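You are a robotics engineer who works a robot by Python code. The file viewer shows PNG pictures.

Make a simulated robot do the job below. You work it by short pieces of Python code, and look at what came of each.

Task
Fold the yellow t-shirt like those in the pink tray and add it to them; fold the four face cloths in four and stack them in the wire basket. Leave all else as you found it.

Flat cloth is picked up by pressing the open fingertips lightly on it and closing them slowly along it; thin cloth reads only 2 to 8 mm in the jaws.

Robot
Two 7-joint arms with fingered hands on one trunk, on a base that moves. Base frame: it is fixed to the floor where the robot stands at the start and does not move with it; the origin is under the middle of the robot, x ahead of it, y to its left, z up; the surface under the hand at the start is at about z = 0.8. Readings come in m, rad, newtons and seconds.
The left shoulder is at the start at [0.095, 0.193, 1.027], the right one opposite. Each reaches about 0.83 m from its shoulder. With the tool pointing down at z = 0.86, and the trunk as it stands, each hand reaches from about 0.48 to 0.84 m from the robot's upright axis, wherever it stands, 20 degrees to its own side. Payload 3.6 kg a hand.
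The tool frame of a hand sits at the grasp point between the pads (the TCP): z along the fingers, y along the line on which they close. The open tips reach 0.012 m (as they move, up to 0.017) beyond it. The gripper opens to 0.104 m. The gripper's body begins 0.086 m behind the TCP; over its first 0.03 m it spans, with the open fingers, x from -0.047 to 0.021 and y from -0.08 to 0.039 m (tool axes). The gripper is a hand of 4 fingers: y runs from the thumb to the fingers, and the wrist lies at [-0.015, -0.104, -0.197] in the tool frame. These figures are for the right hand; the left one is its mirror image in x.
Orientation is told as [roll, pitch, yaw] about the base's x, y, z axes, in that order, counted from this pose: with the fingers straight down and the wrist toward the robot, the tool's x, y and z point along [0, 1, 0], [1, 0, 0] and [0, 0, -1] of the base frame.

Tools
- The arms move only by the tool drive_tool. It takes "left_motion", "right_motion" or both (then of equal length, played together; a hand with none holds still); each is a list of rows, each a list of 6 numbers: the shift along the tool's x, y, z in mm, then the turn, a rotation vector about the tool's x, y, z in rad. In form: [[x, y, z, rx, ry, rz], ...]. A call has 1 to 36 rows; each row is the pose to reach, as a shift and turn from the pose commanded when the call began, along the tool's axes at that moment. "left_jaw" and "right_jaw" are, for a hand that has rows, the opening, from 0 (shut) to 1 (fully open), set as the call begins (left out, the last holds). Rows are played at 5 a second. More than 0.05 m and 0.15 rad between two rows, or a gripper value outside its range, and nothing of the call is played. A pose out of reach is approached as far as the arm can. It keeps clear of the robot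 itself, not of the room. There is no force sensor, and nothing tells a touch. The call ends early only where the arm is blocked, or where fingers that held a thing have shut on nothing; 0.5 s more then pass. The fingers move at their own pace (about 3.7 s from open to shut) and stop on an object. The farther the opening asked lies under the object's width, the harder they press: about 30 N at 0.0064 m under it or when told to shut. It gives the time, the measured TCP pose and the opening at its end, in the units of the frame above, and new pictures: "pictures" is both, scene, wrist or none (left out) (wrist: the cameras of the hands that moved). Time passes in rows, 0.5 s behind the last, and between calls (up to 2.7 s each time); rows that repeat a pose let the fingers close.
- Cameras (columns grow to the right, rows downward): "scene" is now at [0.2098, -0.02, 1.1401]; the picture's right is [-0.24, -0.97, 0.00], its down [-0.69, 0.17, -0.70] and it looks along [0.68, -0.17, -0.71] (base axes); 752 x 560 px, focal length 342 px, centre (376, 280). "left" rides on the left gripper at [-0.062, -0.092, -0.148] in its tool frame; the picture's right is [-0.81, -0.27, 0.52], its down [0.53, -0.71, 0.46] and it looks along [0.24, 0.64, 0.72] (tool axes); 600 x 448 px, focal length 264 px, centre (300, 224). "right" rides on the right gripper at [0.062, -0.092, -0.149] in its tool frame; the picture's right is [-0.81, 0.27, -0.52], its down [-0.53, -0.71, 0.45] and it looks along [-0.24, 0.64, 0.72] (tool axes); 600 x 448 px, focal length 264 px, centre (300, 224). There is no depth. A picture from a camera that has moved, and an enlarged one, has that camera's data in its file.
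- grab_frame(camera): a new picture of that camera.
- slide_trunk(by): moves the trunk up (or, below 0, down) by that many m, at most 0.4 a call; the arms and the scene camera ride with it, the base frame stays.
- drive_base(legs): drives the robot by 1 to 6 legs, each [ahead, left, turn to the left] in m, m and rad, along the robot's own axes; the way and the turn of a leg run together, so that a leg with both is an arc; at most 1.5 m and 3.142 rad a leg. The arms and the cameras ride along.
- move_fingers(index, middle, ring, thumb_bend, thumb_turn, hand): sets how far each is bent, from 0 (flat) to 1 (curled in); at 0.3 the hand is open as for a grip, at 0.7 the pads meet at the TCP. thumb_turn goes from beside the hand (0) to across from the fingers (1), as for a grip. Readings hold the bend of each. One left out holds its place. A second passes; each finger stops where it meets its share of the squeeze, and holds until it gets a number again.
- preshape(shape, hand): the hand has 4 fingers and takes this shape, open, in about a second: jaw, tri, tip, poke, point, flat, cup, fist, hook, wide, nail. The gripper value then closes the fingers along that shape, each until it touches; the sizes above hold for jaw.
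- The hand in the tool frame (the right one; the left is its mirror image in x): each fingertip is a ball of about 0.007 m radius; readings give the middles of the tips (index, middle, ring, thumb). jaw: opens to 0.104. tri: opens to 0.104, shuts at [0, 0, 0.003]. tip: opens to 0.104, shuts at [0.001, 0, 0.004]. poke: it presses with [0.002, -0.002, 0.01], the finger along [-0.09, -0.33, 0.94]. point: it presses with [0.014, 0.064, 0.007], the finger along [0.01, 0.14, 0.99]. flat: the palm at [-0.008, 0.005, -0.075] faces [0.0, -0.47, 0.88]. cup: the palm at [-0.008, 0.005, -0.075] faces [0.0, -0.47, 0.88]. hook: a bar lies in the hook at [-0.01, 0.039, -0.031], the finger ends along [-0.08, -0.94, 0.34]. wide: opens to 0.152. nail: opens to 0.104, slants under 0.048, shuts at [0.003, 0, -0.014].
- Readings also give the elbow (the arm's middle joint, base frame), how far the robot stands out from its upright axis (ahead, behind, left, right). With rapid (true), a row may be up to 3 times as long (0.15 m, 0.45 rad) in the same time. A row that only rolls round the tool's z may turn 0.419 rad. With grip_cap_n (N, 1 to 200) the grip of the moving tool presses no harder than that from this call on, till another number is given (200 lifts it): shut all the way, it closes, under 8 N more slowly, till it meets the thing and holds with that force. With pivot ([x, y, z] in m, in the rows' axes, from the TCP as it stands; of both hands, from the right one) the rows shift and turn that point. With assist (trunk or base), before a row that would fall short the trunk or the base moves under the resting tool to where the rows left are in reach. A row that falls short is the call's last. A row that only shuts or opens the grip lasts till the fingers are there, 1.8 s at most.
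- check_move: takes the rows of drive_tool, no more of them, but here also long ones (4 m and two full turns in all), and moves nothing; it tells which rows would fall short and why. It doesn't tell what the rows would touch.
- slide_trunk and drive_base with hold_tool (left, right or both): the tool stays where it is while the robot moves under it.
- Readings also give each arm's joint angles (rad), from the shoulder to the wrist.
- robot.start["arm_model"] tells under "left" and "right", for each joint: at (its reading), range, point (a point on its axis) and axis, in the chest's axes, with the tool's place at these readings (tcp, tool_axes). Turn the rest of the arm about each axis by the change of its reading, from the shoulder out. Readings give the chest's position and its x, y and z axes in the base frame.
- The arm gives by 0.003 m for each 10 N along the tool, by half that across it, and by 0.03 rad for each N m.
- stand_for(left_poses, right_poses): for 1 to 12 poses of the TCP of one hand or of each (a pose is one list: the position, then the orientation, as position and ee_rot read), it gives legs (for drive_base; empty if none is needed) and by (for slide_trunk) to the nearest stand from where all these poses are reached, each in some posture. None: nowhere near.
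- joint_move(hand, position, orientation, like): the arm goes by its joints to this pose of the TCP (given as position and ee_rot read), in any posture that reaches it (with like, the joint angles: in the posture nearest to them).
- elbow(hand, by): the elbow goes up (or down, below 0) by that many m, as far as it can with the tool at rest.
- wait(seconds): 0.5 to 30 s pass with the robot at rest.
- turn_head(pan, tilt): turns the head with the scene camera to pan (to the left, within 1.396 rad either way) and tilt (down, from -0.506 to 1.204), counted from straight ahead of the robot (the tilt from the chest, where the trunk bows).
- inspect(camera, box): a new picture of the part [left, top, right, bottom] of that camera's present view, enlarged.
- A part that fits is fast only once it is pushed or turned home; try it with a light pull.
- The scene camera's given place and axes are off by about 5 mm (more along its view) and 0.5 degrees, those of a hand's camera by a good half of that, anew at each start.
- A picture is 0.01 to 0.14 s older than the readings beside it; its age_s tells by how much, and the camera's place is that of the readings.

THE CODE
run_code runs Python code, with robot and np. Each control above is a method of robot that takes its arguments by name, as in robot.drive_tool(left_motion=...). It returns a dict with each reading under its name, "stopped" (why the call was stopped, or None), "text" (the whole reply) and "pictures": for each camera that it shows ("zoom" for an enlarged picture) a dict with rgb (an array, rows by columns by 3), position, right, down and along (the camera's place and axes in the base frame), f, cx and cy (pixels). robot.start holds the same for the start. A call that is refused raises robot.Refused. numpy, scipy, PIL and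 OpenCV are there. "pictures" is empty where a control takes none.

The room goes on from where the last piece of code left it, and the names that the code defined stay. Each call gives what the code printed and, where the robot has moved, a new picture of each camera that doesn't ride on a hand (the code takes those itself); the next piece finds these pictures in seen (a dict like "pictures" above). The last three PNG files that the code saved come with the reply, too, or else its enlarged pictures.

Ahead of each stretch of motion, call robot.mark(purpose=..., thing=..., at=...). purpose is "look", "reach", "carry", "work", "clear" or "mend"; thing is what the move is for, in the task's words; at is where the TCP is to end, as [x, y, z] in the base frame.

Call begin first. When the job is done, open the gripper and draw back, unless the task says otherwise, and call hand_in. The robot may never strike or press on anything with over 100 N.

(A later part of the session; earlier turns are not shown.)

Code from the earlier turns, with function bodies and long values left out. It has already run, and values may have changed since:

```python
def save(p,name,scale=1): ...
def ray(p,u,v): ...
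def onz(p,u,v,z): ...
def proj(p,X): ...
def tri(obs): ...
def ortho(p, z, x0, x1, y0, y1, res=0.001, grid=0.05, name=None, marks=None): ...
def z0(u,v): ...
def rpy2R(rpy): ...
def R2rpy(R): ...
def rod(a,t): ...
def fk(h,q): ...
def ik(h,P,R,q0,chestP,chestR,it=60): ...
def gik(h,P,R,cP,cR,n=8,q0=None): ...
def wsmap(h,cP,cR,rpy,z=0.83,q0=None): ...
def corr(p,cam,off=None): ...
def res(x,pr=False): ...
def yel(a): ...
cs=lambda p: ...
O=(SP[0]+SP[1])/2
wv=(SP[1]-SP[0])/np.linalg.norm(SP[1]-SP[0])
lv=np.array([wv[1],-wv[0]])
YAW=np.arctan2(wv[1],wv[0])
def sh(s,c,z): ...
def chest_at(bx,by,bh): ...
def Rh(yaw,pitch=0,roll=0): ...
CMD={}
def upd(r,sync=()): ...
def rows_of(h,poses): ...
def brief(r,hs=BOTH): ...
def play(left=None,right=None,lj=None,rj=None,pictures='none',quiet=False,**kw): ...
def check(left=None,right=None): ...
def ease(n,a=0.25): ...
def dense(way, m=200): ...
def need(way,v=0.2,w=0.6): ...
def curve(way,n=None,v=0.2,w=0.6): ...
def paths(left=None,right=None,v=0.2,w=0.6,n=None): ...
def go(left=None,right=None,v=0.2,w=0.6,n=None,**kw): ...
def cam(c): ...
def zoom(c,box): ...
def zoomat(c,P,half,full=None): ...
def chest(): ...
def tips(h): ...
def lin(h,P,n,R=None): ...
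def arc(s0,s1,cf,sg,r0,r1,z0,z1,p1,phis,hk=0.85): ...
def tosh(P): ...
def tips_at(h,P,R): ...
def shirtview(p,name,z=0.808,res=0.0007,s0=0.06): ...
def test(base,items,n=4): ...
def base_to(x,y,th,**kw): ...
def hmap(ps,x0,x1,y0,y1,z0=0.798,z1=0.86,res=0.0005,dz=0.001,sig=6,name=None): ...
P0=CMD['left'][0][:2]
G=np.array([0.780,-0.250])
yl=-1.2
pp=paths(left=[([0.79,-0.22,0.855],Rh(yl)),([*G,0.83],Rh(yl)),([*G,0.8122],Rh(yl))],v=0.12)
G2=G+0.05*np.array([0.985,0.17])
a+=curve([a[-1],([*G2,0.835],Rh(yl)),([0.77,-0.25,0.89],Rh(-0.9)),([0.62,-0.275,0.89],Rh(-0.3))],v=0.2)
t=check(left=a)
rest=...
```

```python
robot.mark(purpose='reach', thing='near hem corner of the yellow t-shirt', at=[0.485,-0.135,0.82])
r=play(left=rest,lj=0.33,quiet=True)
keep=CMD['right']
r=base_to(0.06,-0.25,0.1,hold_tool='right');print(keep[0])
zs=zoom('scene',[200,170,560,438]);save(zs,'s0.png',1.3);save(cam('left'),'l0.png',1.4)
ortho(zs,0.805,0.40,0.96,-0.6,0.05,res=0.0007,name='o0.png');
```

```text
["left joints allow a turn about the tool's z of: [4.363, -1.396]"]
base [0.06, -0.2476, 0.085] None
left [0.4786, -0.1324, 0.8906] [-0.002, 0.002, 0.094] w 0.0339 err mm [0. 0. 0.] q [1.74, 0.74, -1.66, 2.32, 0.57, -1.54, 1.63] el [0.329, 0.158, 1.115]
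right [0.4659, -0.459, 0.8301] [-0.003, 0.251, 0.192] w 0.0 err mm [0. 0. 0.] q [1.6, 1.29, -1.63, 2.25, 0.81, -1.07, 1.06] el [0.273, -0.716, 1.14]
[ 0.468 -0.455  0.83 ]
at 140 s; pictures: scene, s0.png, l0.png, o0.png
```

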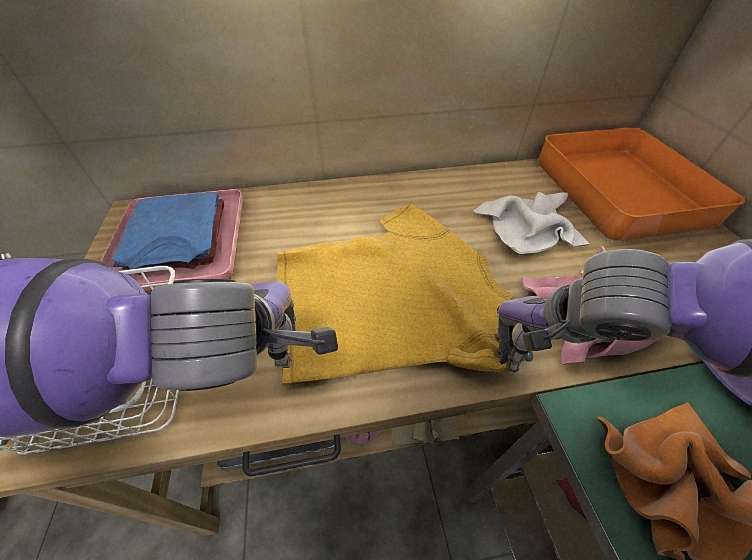

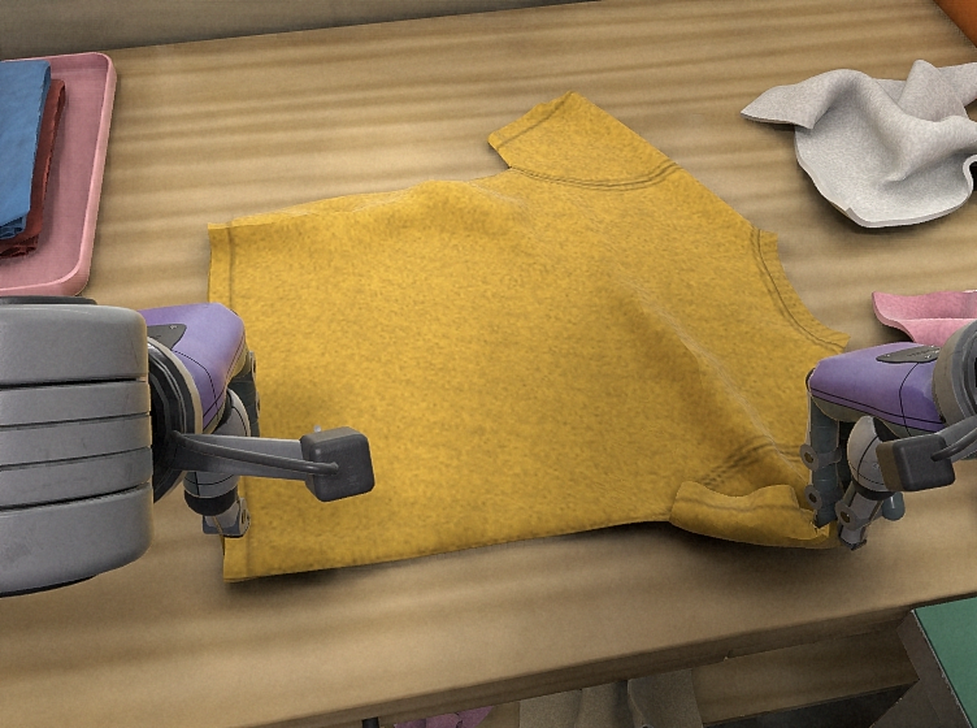

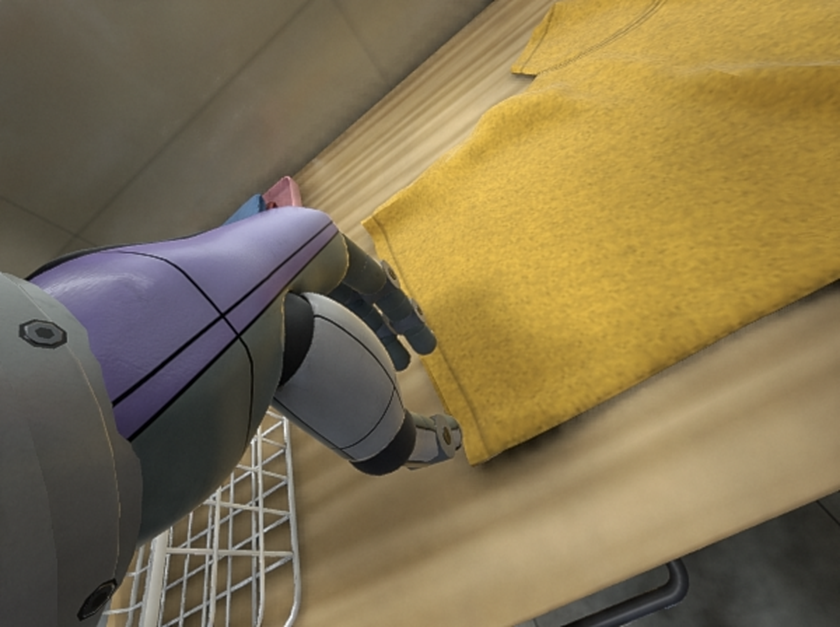

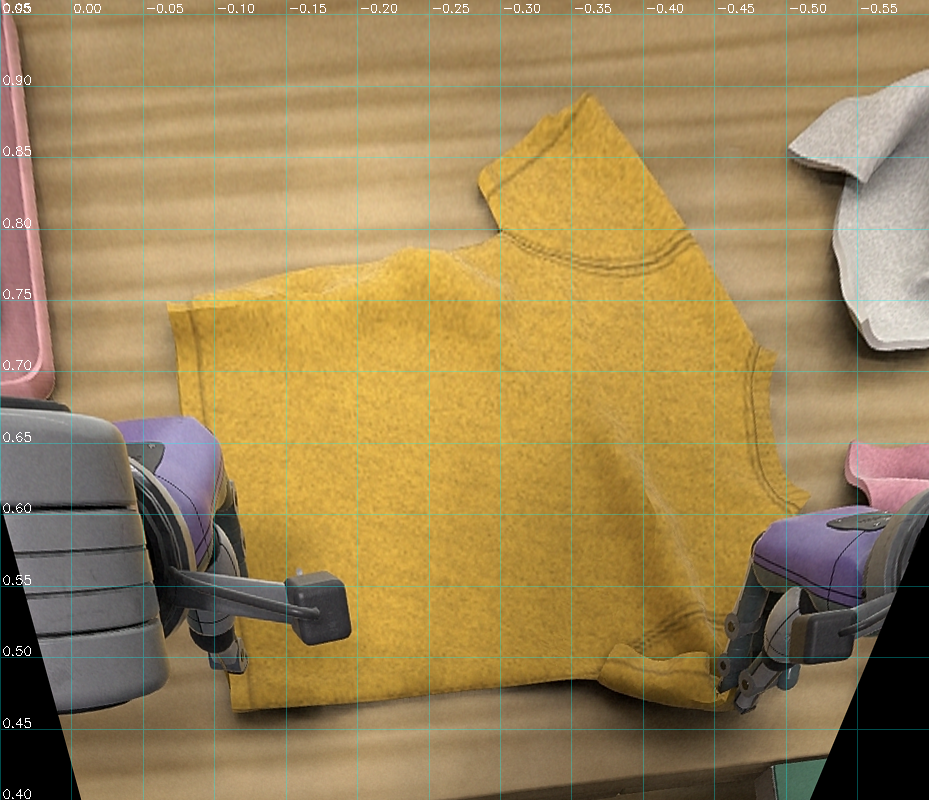

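```python
print(tri([(zs,224/1.3,582/1.3),(cam('left'),470/1.4,465/1.4)]))
save(zoomat('left',[0.47,-0.13,0.81],80),'l0.png',1.4)
save(zoomat('right',[0.47,-0.15,0.81],70),'r0.png',1.4)
save(cam('right'),'r1.png',1.4)
```

```text
(array([ 0.46023026, -0.11347375,  0.808835  ]), [0.0005, 0.0005])
at 140 s; pictures: l0.png, r0.png, r1.png
```

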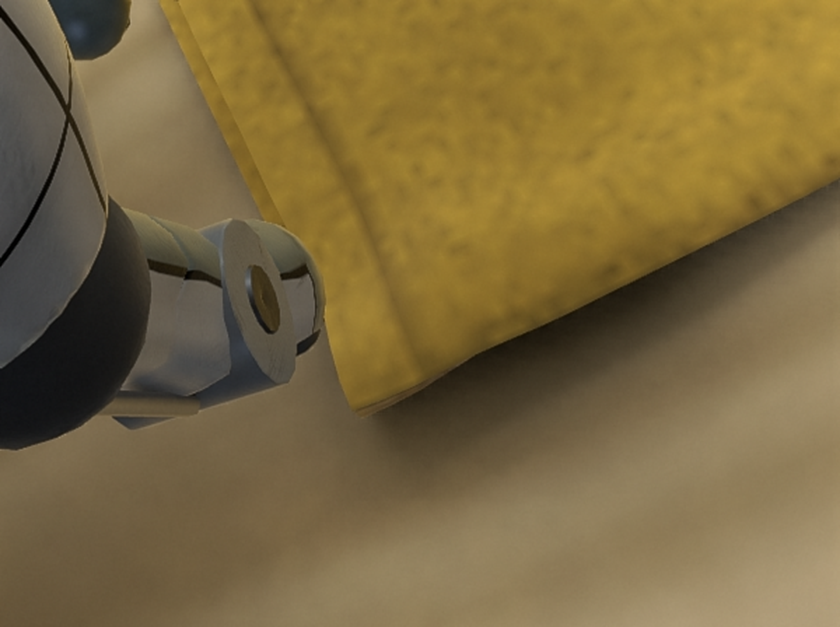

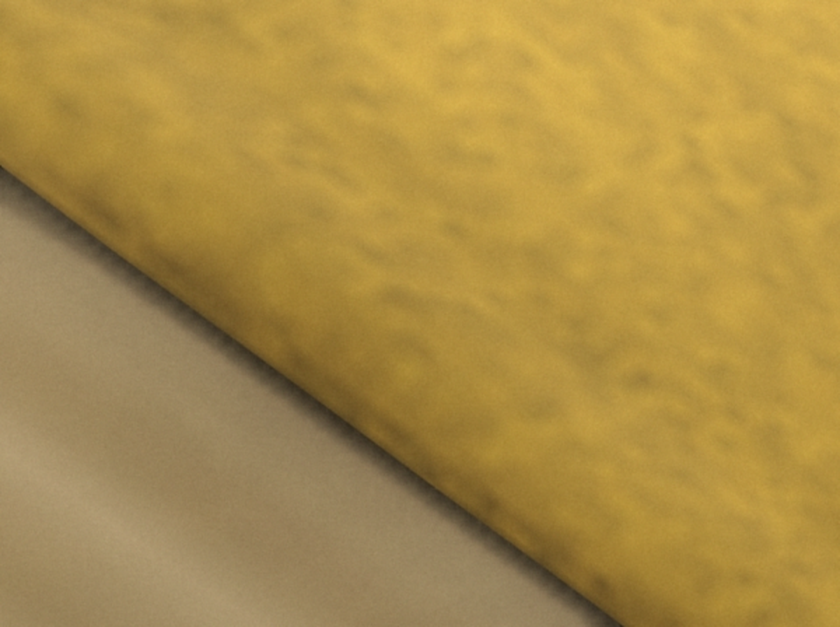

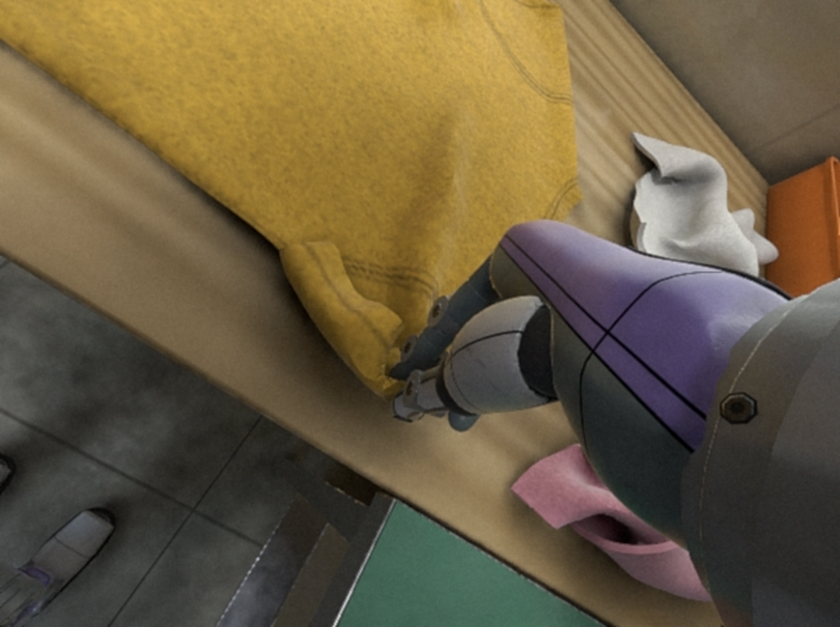

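```python
y0=0.107;w0=np.array([np.cos(y0),np.sin(y0)]);l0=np.array([w0[1],-w0[0]])
G=np.array([0.460,-0.113])+0.027*l0+0.021*w0
r=go(left=[([*G,0.84],Rh(y0)),([*G,0.8115],Rh(y0))],v=0.08,quiet=True)
a=lin('left',[*(G+0.008*w0),0.8115],6)
r=play(left=a+a[-1:]*2,lj=0,grip_cap_n=8)
robot.mark(purpose='mend', thing='near edge of the yellow t-shirt', at=[0.45,-0.113,0.82])
pp=paths(left=[([*(G+0.008*w0+[-0.01,0.005]),0.82],Rh(y0+.02)),([*(G+0.008*w0+[-0.037,0.022]),0.818],Rh(0.17))],right=[([0.436,-0.438,0.823],Rh(0.19,0.2))],v=0.05)
t=check(**pp)
if 'short' not in t:
    r=play(**pp)
    zs=zoom('scene',[200,170,560,438]);save(zs,'s0.png',1.3);save(cam('left'),'l0.png',1.4)
    ortho(zs,0.805,0.40,0.96,-0.6,0.05,res=0.0007,name='o0.png');
```

```text
["left joints allow a turn about the tool's z of: [1.222, -1.571]"]
left [0.4936, -0.1368, 0.8136] [-0.003, -0.003, 0.103] w 0.0 err mm [ 1.9 -0.1  2.1] q [1.6, 0.68, -1.75, 2.13, 0.38, -1.41, 1.66] el [0.326, 0.143, 1.077]
["left joints allow a turn about the tool's z of: [1.222, -1.571]"]
check: every row is in reach
left fingertips at the last pose, as now bent (base frame): [[0.461, -0.12, 0.813], [0.458, -0.103, 0.814], [0.45, -0.088, 0.818], [0.445, -0.117, 0.813]]
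right fingertips at the last pose, as now bent (base frame): [[0.44, -0.429, 0.817], [0.441, -0.449, 0.816], [0.442, -0.465, 0.823], [0.429, -0.439, 0.819]]
left [0.4556, -0.115, 0.8176] [-0.002, -0.002, 0.168] w 0.0 err mm [ 0.9 -0.3 -0.4] q [1.58, 0.76, -1.78, 2.28, 0.33, -1.51, 1.75] el [0.308, 0.162, 1.076]
right [0.4362, -0.4376, 0.8232] [0.0, 0.203, 0.19] w 0.0 err mm [0.2 0.4 0.2] q [1.52, 1.29, -1.65, 2.37, 0.61, -1.11, 1.23] el [0.269, -0.716, 1.131]
["left joints allow a turn about the tool's z of: [1.222, -1.396]", "right joints allow a turn about the tool's z of: [1.745, -4.014]"]
at 146 s; pictures: scene, s0.png, l0.png, o0.png
```

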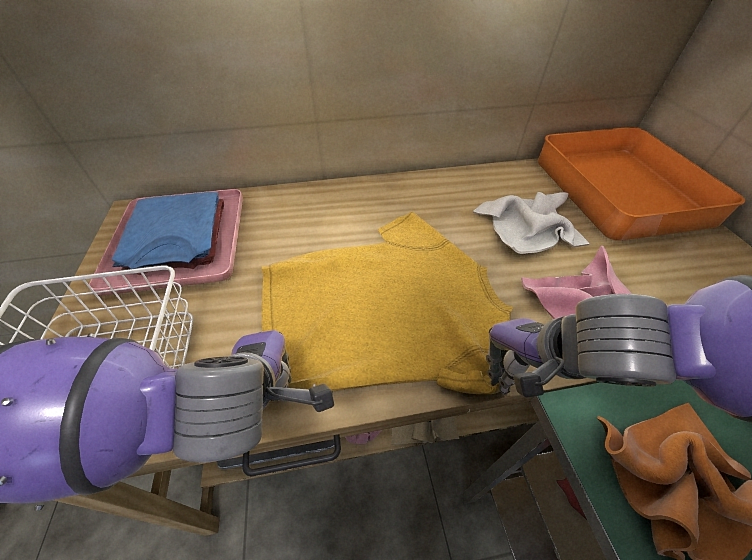

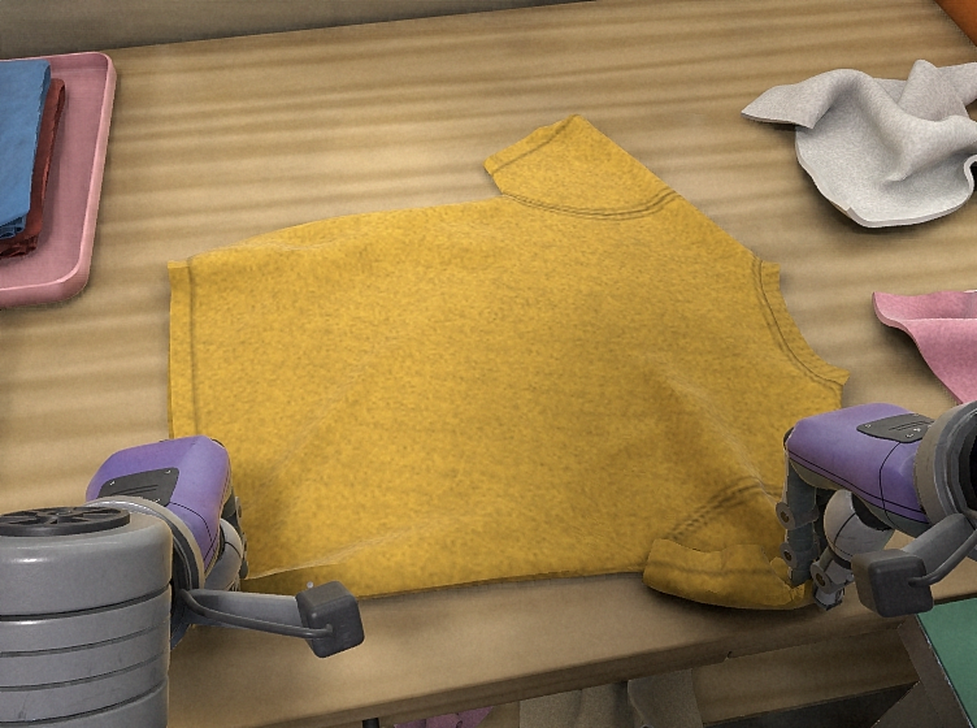

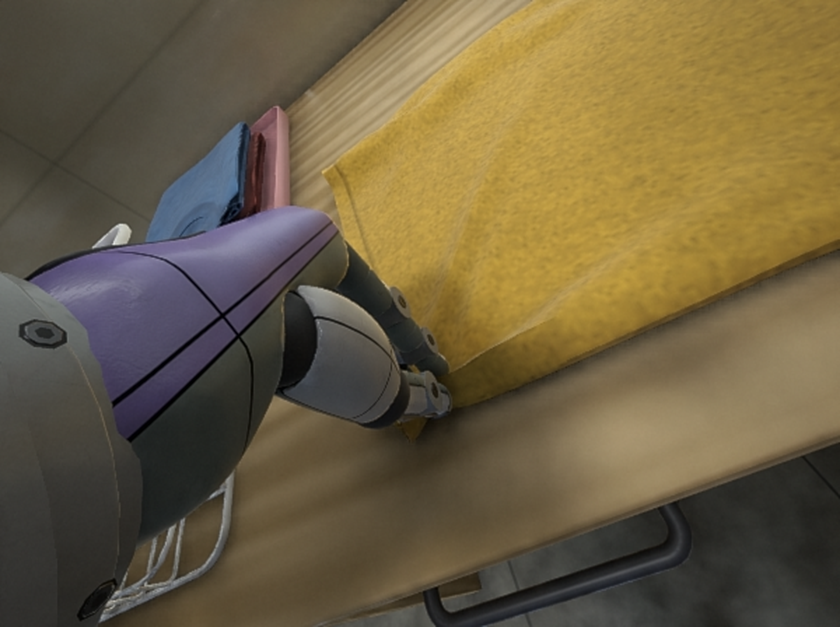

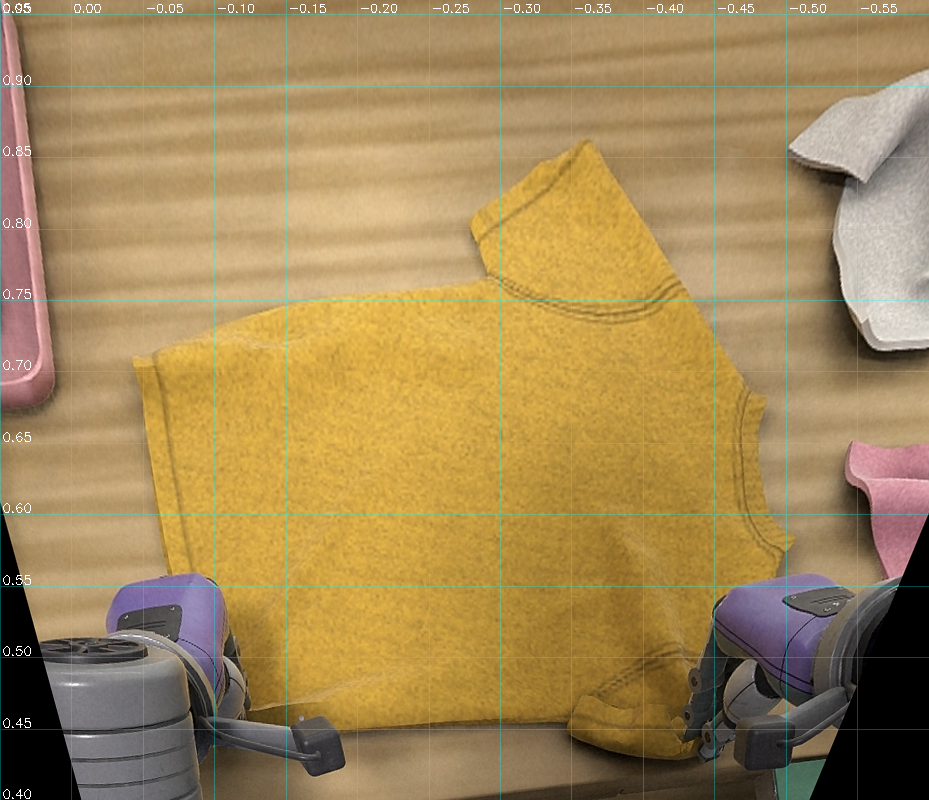

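```python
def setframe(o,yaw):
    global O,wv,lv,YAW
    O=np.array(o,float);YAW=yaw;wv=np.array([np.cos(yaw),np.sin(yaw)]);lv=np.array([wv[1],-wv[0]])
setframe([0.586,-0.066],0.11)
print(tosh(CMD['left'][0]),tosh(CMD['right'][0]))
def arc2(h,end,pitch1,phis,hk=0.85,yaw1=None):
    a=tosh_(CMD[h][0]);rp=R2rpy(CMD[h][1]);yaw1=YAW if yaw1 is None else yaw1;out=[]
    for ph in phis:
        u=ph/np.pi;k=(1-np.cos(ph))/2
        out.append((sh(a[0]+(end[0]-a[0])*u,a[1]+(end[1]-a[1])*k,a[2]+(end[2]-a[2])*u+hk*abs(end[1]-a[1])/2*np.sin(ph)),Rh(rp[2]+(yaw1-rp[2])*u,rp[1]+(pitch1-rp[1])*u)))
    return out
def tosh_(P): d=np.array(P[:2])-O;return np.array([d@lv,d@wv,P[2]])
ph=ease(16)*np.pi
A=arc2('left',(.032,-.042,.823),0.6,ph);B=arc2('right',(.352,.016,.824),0.1,ph)
t=check(left=A,right=B)
robot.mark(purpose='work', thing='yellow t-shirt', at=B[-1][0].round(3).tolist())
def shirtview(name='o0.png',box=[200,170,560,438],z=0.807,res=0.0007):
    p=zoom('scene',box)
    mk=[sh(s,c,0) for s in np.arange(0,0.45,0.04) for c in(-.0875,.0875)]
    ortho(p,z,0.42,0.92,-0.58,0.02,res=res,name=name,marks=mk);return p
if 'short' not in t:
    r=play(left=A,right=B)
    zs=shirtview();save(cam('left'),'l0.png',1.4);save(cam('right'),'r0.png',1.4)
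```

```text
[ 0.034 -0.136  0.818] [ 0.353 -0.19   0.823]
check: every row is in reach
left fingertips at the last pose, as now bent (base frame): [[0.552, -0.108, 0.814], [0.549, -0.091, 0.815], [0.545, -0.076, 0.823], [0.539, -0.104, 0.824]]
right fingertips at the last pose, as now bent (base frame): [[0.645, -0.405, 0.818], [0.646, -0.426, 0.817], [0.644, -0.442, 0.824], [0.634, -0.415, 0.819]]
left [0.548, -0.1023, 0.8226] [-0.002, 0.599, 0.105] w 0.0 err mm [ 0.2  0.1 -0.4] q [1.72, 0.54, -1.57, 1.46, 1.28, -1.36, 0.96] el [0.364, 0.109, 1.103]
right [0.6411, -0.4137, 0.8237] [-0.002, 0.103, 0.11] w 0.0 err mm [ 0.6  0.4 -0.3] q [1.64, 0.89, -1.54, 1.68, 0.83, -0.99, 0.99] el [0.366, -0.639, 1.107]
["left joints allow a turn about the tool's z of: [1.571, -1.571]", "right joints allow a turn about the tool's z of: [2.269, -1.745]"]
at 149 s; pictures: scene, o0.png, l0.png, r0.png
```

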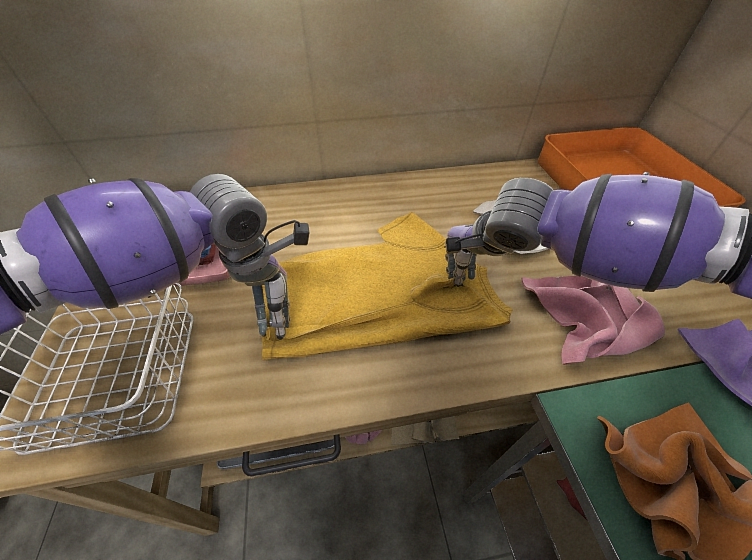

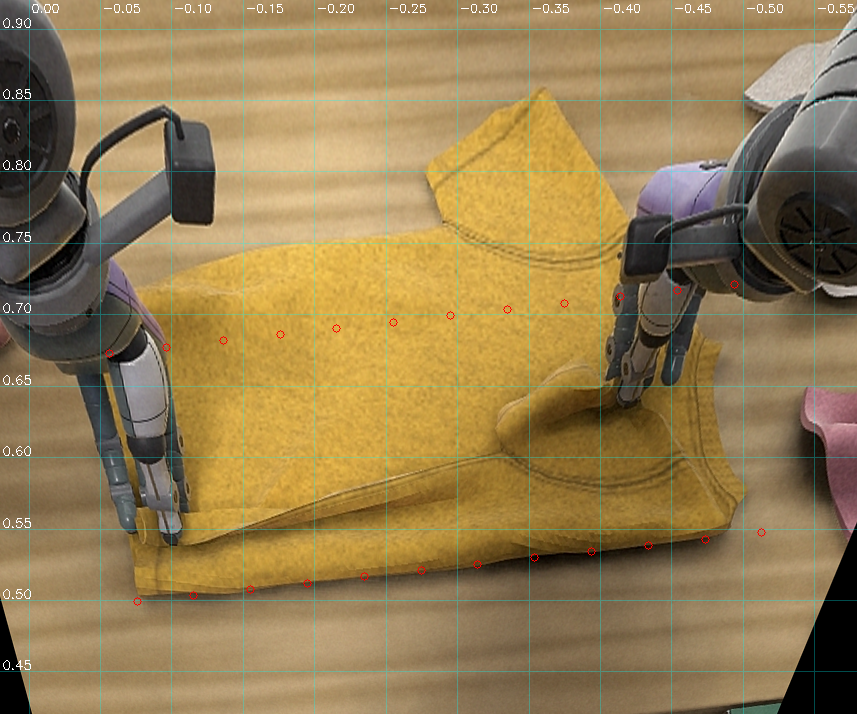

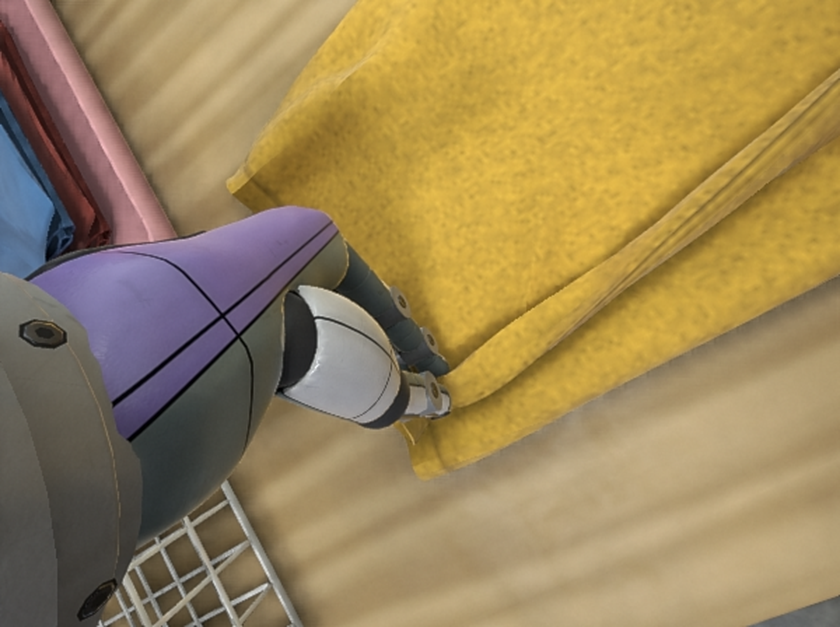

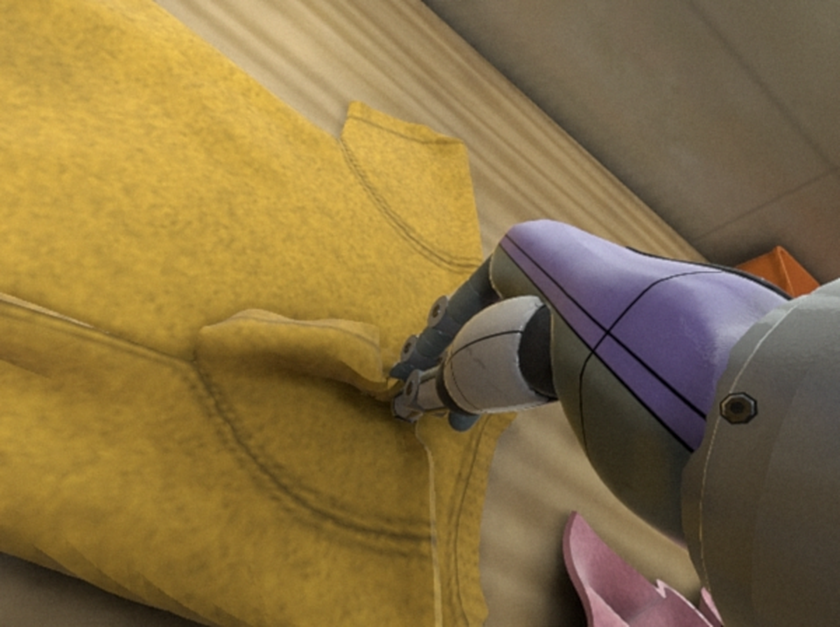

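```python
robot.mark(purpose='clear', thing='yellow t-shirt', at=sh(.335,.12,.88).round(3).tolist())
a=curve([CMD['left'],(sh(.032,-.030,.831),Rh(YAW,.3))],6);b=curve([CMD['right'],(sh(.35,.026,.829),Rh(YAW,-.2))],6)
a+=curve([a[-1],(sh(.032,-.005,.832),Rh(YAW,-.1)),(sh(.032,.025,.835),Rh(YAW,-.15)),(sh(.032,.04,.885),Rh(YAW,0))],9)
b+=curve([b[-1],(sh(.338,.06,.828),Rh(YAW,-.2)),(sh(.328,.10,.828),Rh(YAW,-.2)),(sh(.328,.12,.88),Rh(YAW,0))],9)
t=check(left=a,right=b)
if 'short' not in t:
    r=play(left=a,right=b,lj=.33,rj=.33)
    zs=shirtview();save(cam('left'),'l0.png',1.4);save(cam('right'),'r0.png',1.4)
```

```text
check: every row is in reach
left fingertips at the last pose, as now bent (base frame): [[0.637, -0.099, 0.88], [0.633, -0.082, 0.88], [0.626, -0.067, 0.885], [0.622, -0.095, 0.881]]
right fingertips at the last pose, as now bent (base frame): [[0.747, -0.37, 0.875], [0.747, -0.39, 0.874], [0.745, -0.407, 0.88], [0.736, -0.379, 0.875]]
left [0.629, -0.0935, 0.8848] [-0.004, 0.002, 0.11] w 0.0312 err mm [-0.3 -0.1 -0.2] q [1.81, 0.65, -1.61, 1.74, 0.74, -1.19, 1.3] el [0.351, 0.138, 1.129]
right [0.7412, -0.3785, 0.8796] [0.003, 0.0, 0.108] w 0.0339 err mm [-0.1  0.3 -0.4] q [1.78, 0.66, -1.52, 1.32, 0.93, -0.93, 0.84] el [0.413, -0.58, 1.125]
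["left joints allow a turn about the tool's z of: [2.269, -2.094]", "right joints allow a turn about the tool's z of: [1.396, -1.222]"]
at 153 s; pictures: scene, o0.png, l0.png, r0.png
```

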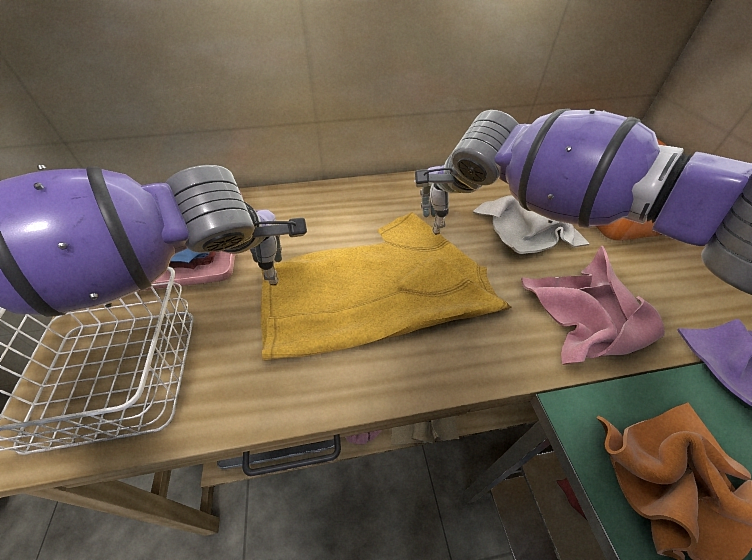

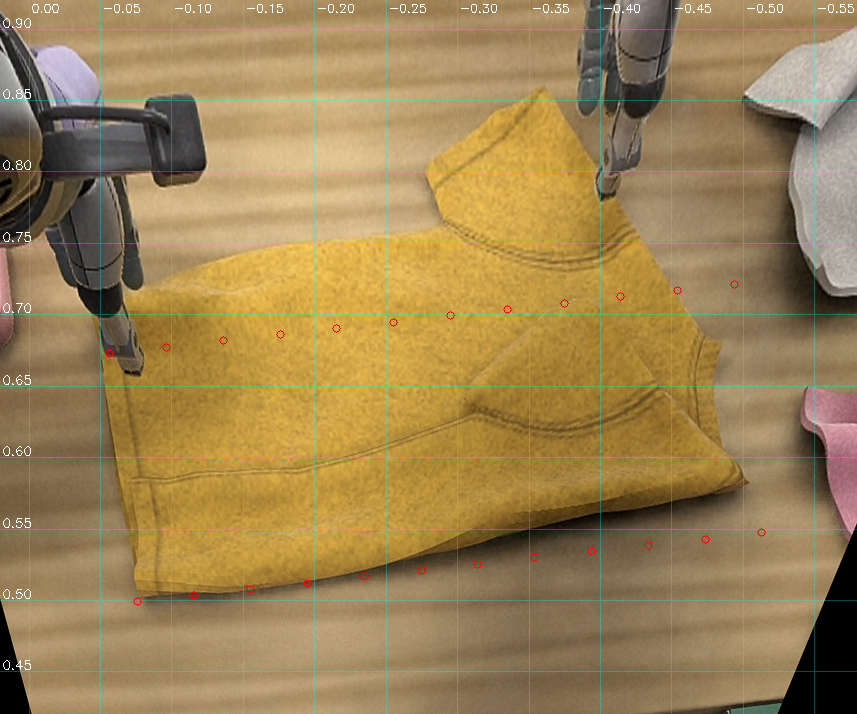

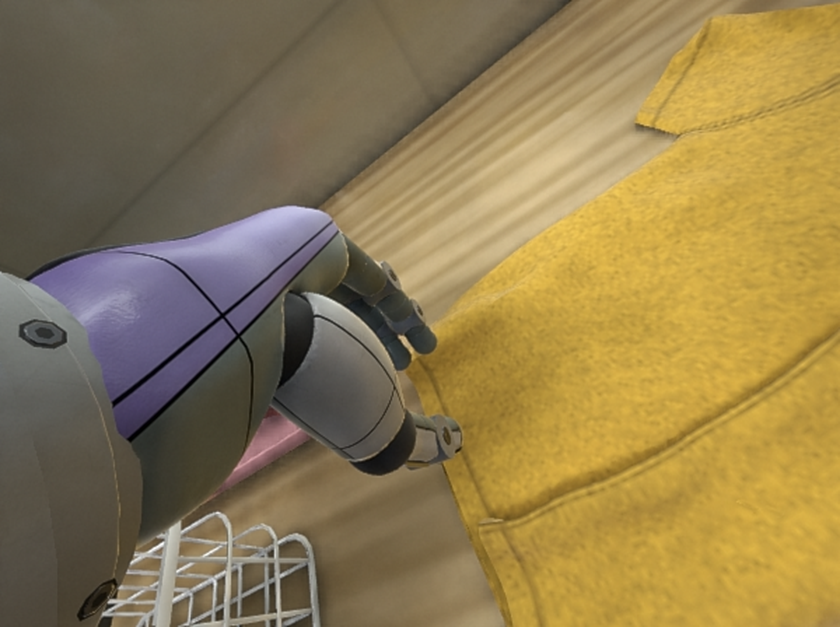

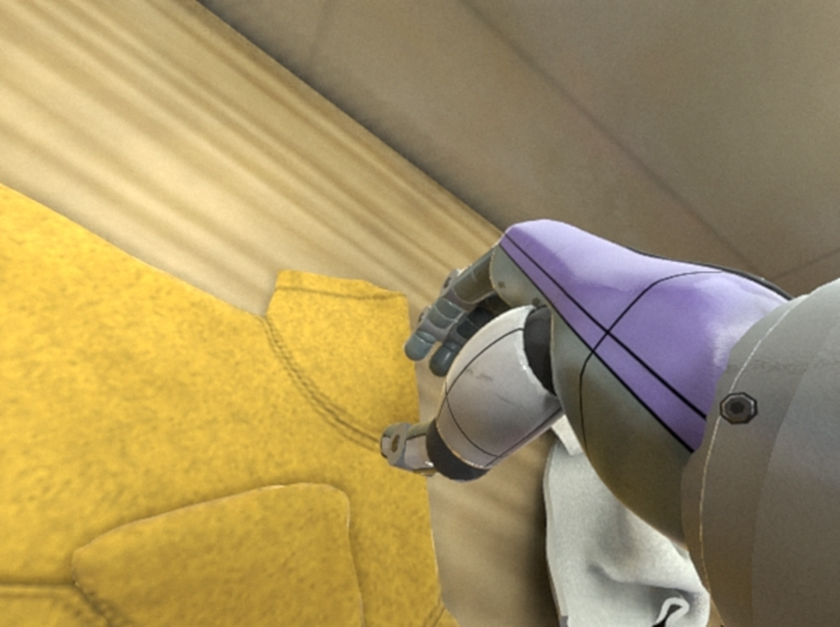

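```python
robot.mark(purpose='mend', thing='near fold of the yellow t-shirt', at=sh(.37,-.05,.821).round(3).tolist())
r=go(right=[(sh(.355,.03,.865),Rh(YAW)),(sh(.358,.003,.84),Rh(YAW)),(sh(.358,.003,.8205),Rh(YAW))],v=0.12,quiet=True)
r=go(right=[(sh(.365,-.040,.8205),Rh(YAW))],v=0.05)
zs=shirtview();save(cam('right'),'r0.png',1.4)
```

```text
["right joints allow a turn about the tool's z of: [2.793, -0.524]"]
right [0.5864, -0.4324, 0.8207] [0.003, -0.002, 0.108] w 0.0339 err mm [0.1 0.8 0.2] q [1.57, 1.08, -1.58, 1.96, 0.56, -0.95, 1.22] el [0.3221, -0.68, 1.112]
["right joints allow a turn about the tool's z of: [2.269, -0.524]"]
at 157 s; pictures: scene, o0.png, r0.png
```

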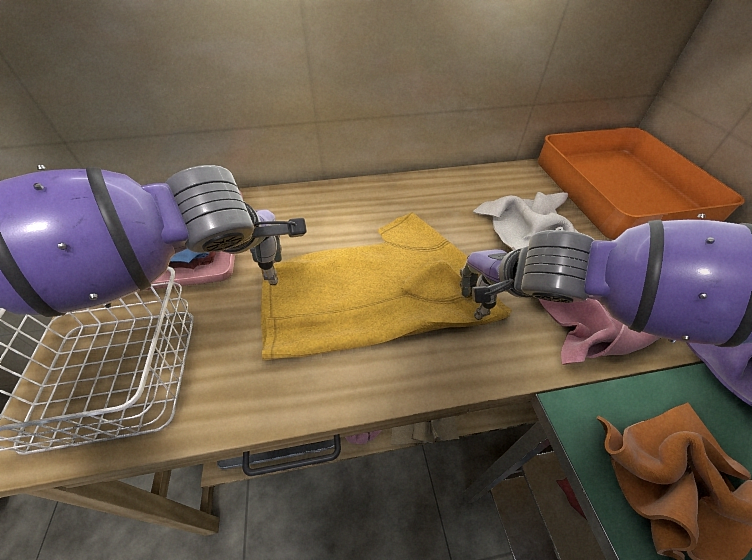

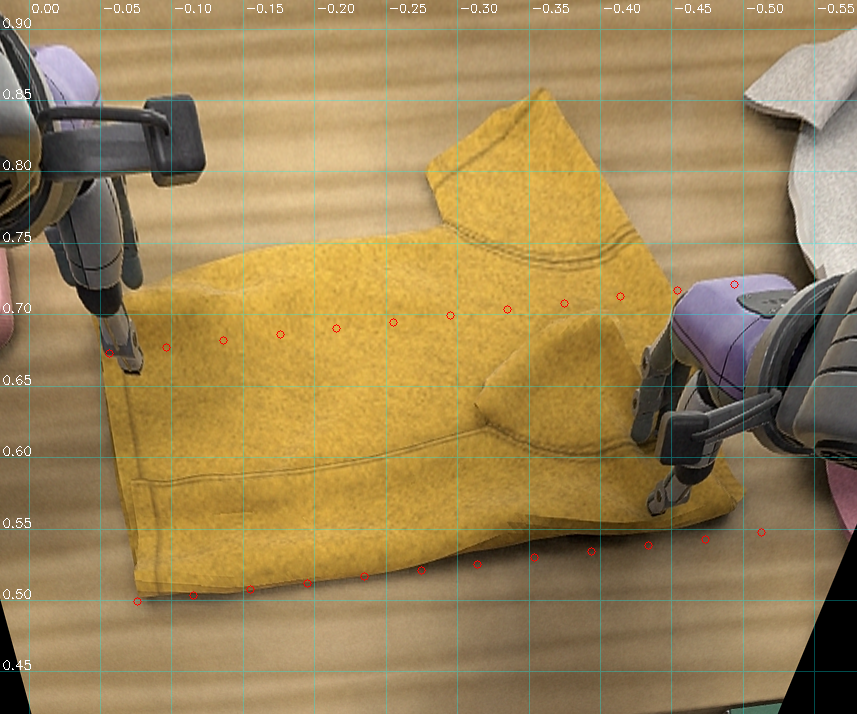

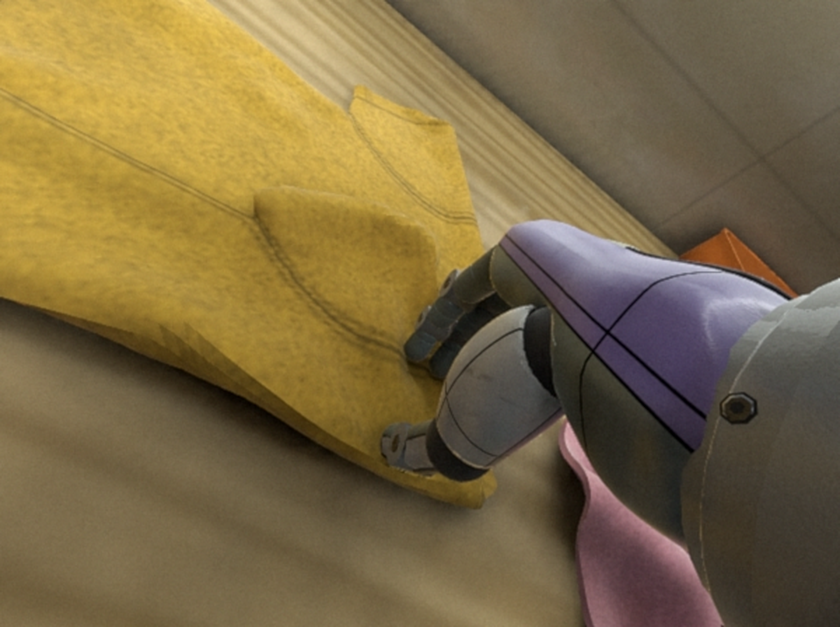

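```python
r=go(right=[(sh(.367,-.066,.8200),Rh(YAW))],v=0.05,quiet=True)
robot.mark(purpose='reach', thing='far sleeve of the yellow t-shirt', at=sh(.33,.22,.82).round(3).tolist())
r=go(right=[(sh(.367,-.066,.85),Rh(YAW)),(sh(.35,-.02,.885),Rh(YAW)),(sh(.335,.10,.885),Rh(YAW))],v=0.15)
zs=shirtview();save(cam('right'),'r0.png',1.4);save(zoomat('scene',[0.63,-0.38,0.81],70),'s0.png')
```

```text
["right joints allow a turn about the tool's z of: [2.094, -0.524]"]
right [0.7229, -0.3878, 0.885] [0.005, 0.0, 0.108] w 0.0339 err mm [0.7 0.2 0. ] q [1.77, 0.74, -1.51, 1.44, 0.91, -0.96, 0.88] el [0.402, -0.6, 1.127]
["right joints allow a turn about the tool's z of: [1.745, -1.396]"]
at 160 s; pictures: scene, o0.png, r0.png, s0.png
```

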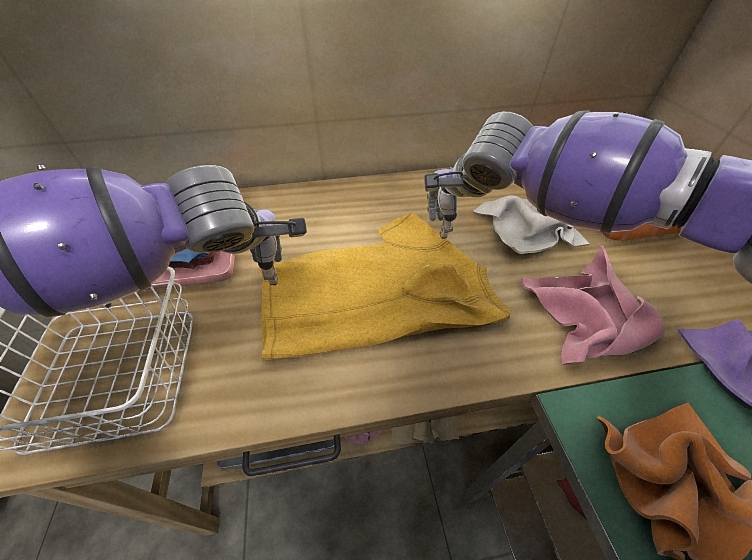

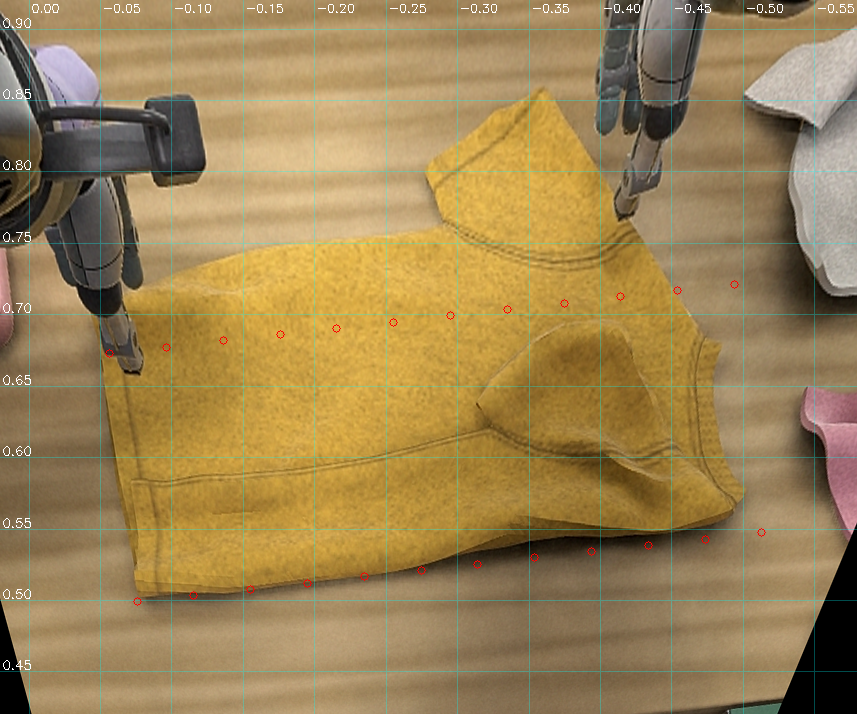

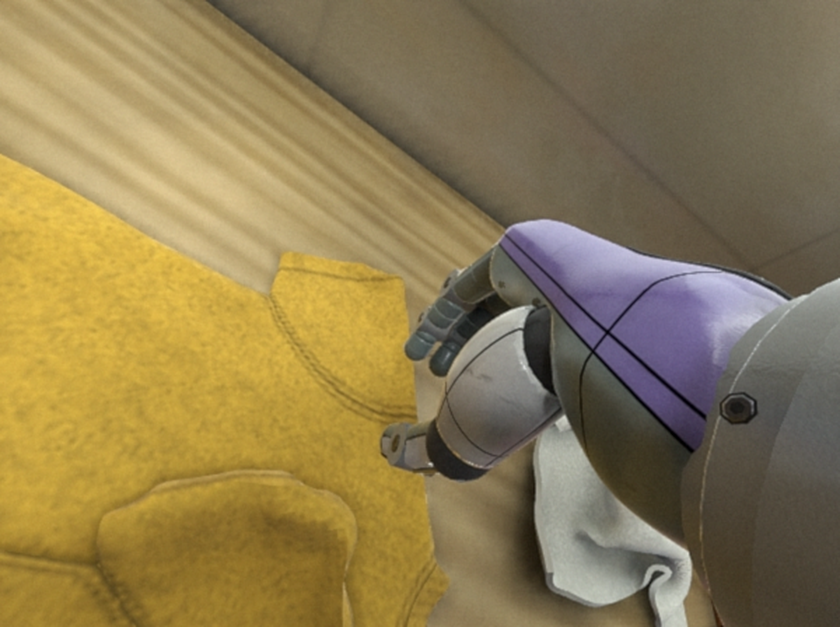

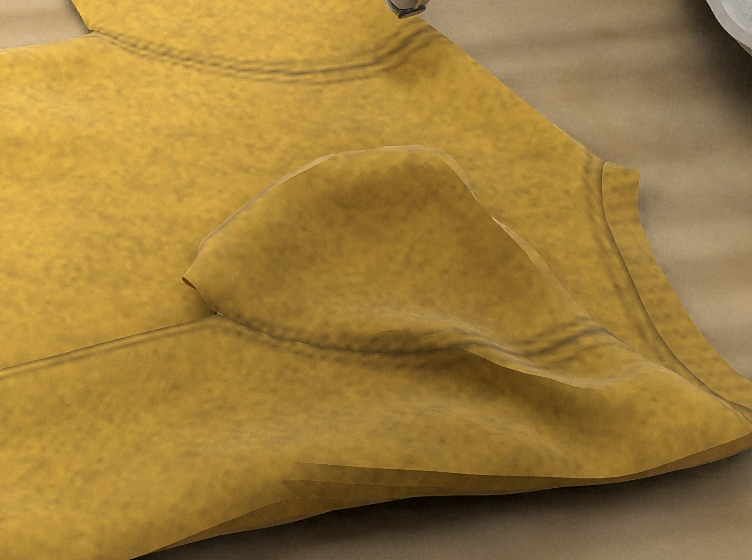

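```python
r=base_to(0.165,-0.238,0.09)
zs=shirtview(box=[190,200,570,483]);L=cam('left');save(L,'l0.png',1.4);R=cam('right');save(R,'r0.png',1.4)
```

```text
base [0.1677, -0.2413, 0.094] None
left [0.7344, -0.0796, 0.8844] [-0.004, 0.002, 0.117] w 0.0312 err mm [0. 0. 0.] q [1.81, 0.65, -1.61, 1.74, 0.74, -1.19, 1.3] el [0.454, 0.15, 1.129]
right [0.8295, -0.3739, 0.8841] [0.003, 0.0, 0.113] w 0.0339 err mm [0. 0. 0.] q [1.77, 0.74, -1.51, 1.44, 0.91, -0.96, 0.88] el [0.51, -0.588, 1.127]
at 162 s; pictures: scene, o0.png, l0.png, r0.png
```

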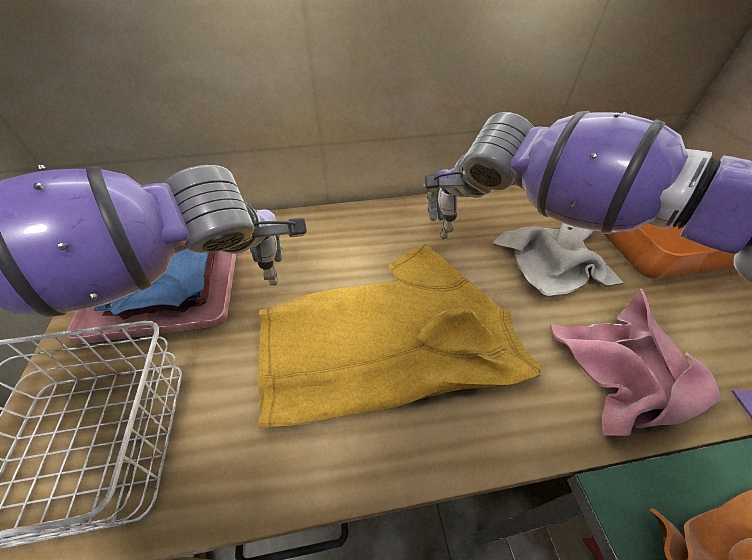

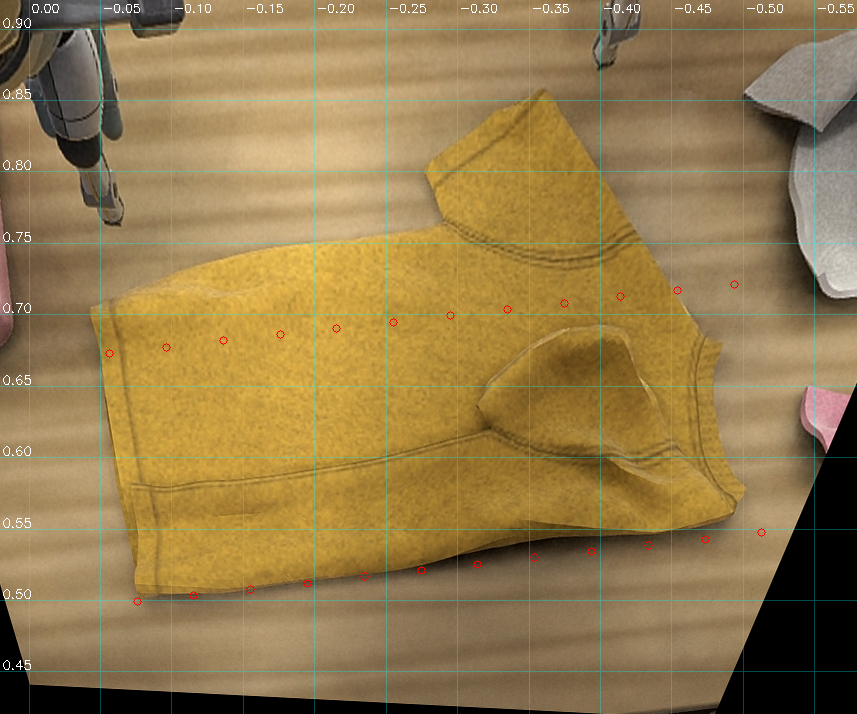

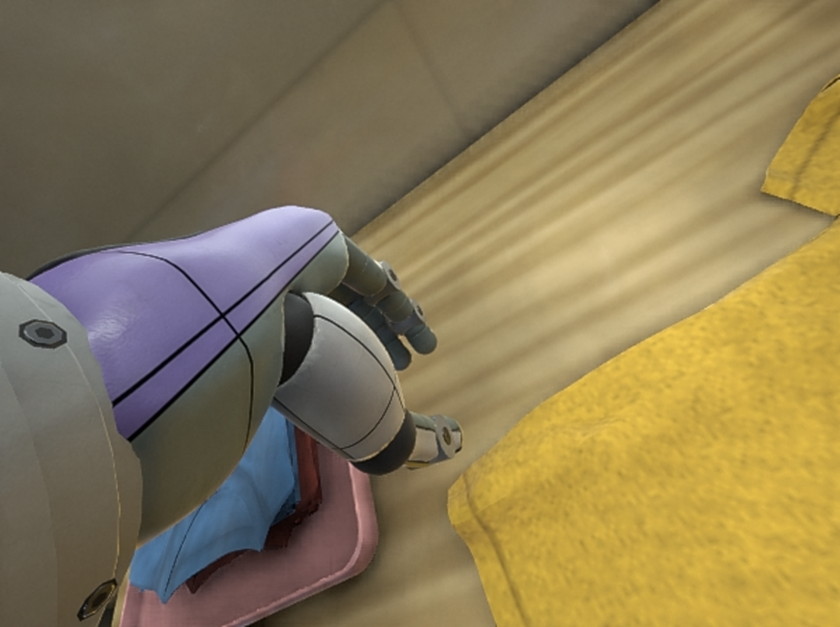

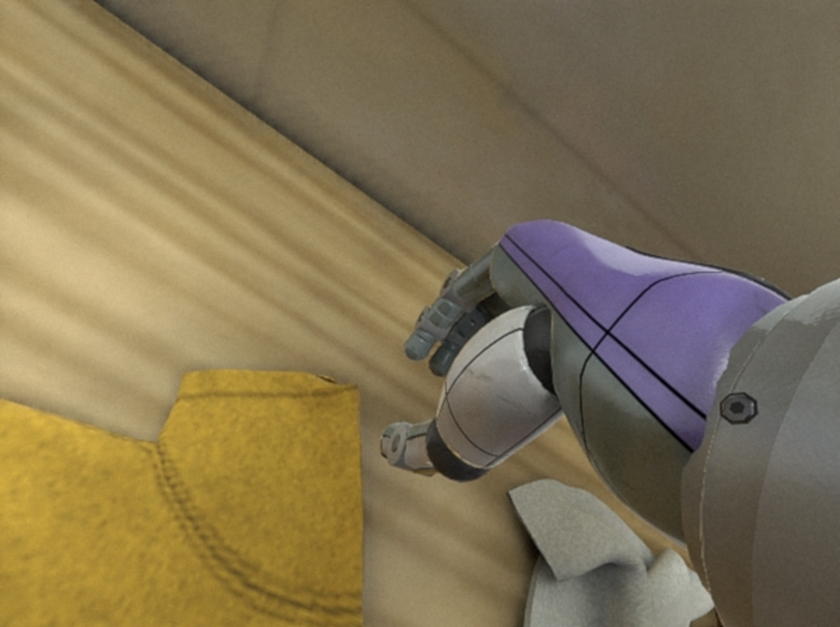

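```python
A_=[zoomat('scene',[0.71,-0.09,0.81],55),zoomat('left',[0.715,-0.09,0.81],110)]
Z,cf=hmap(A_,0.64,0.80,-0.22,-0.02,z1=0.84,res=0.0003,sig=8,name='o0.png')
save(A_[0],'s0.png',1.0);save(A_[1],'l0.png',1.4)
```

```text
at 162 s; pictures: o0.png, s0.png, l0.png
```

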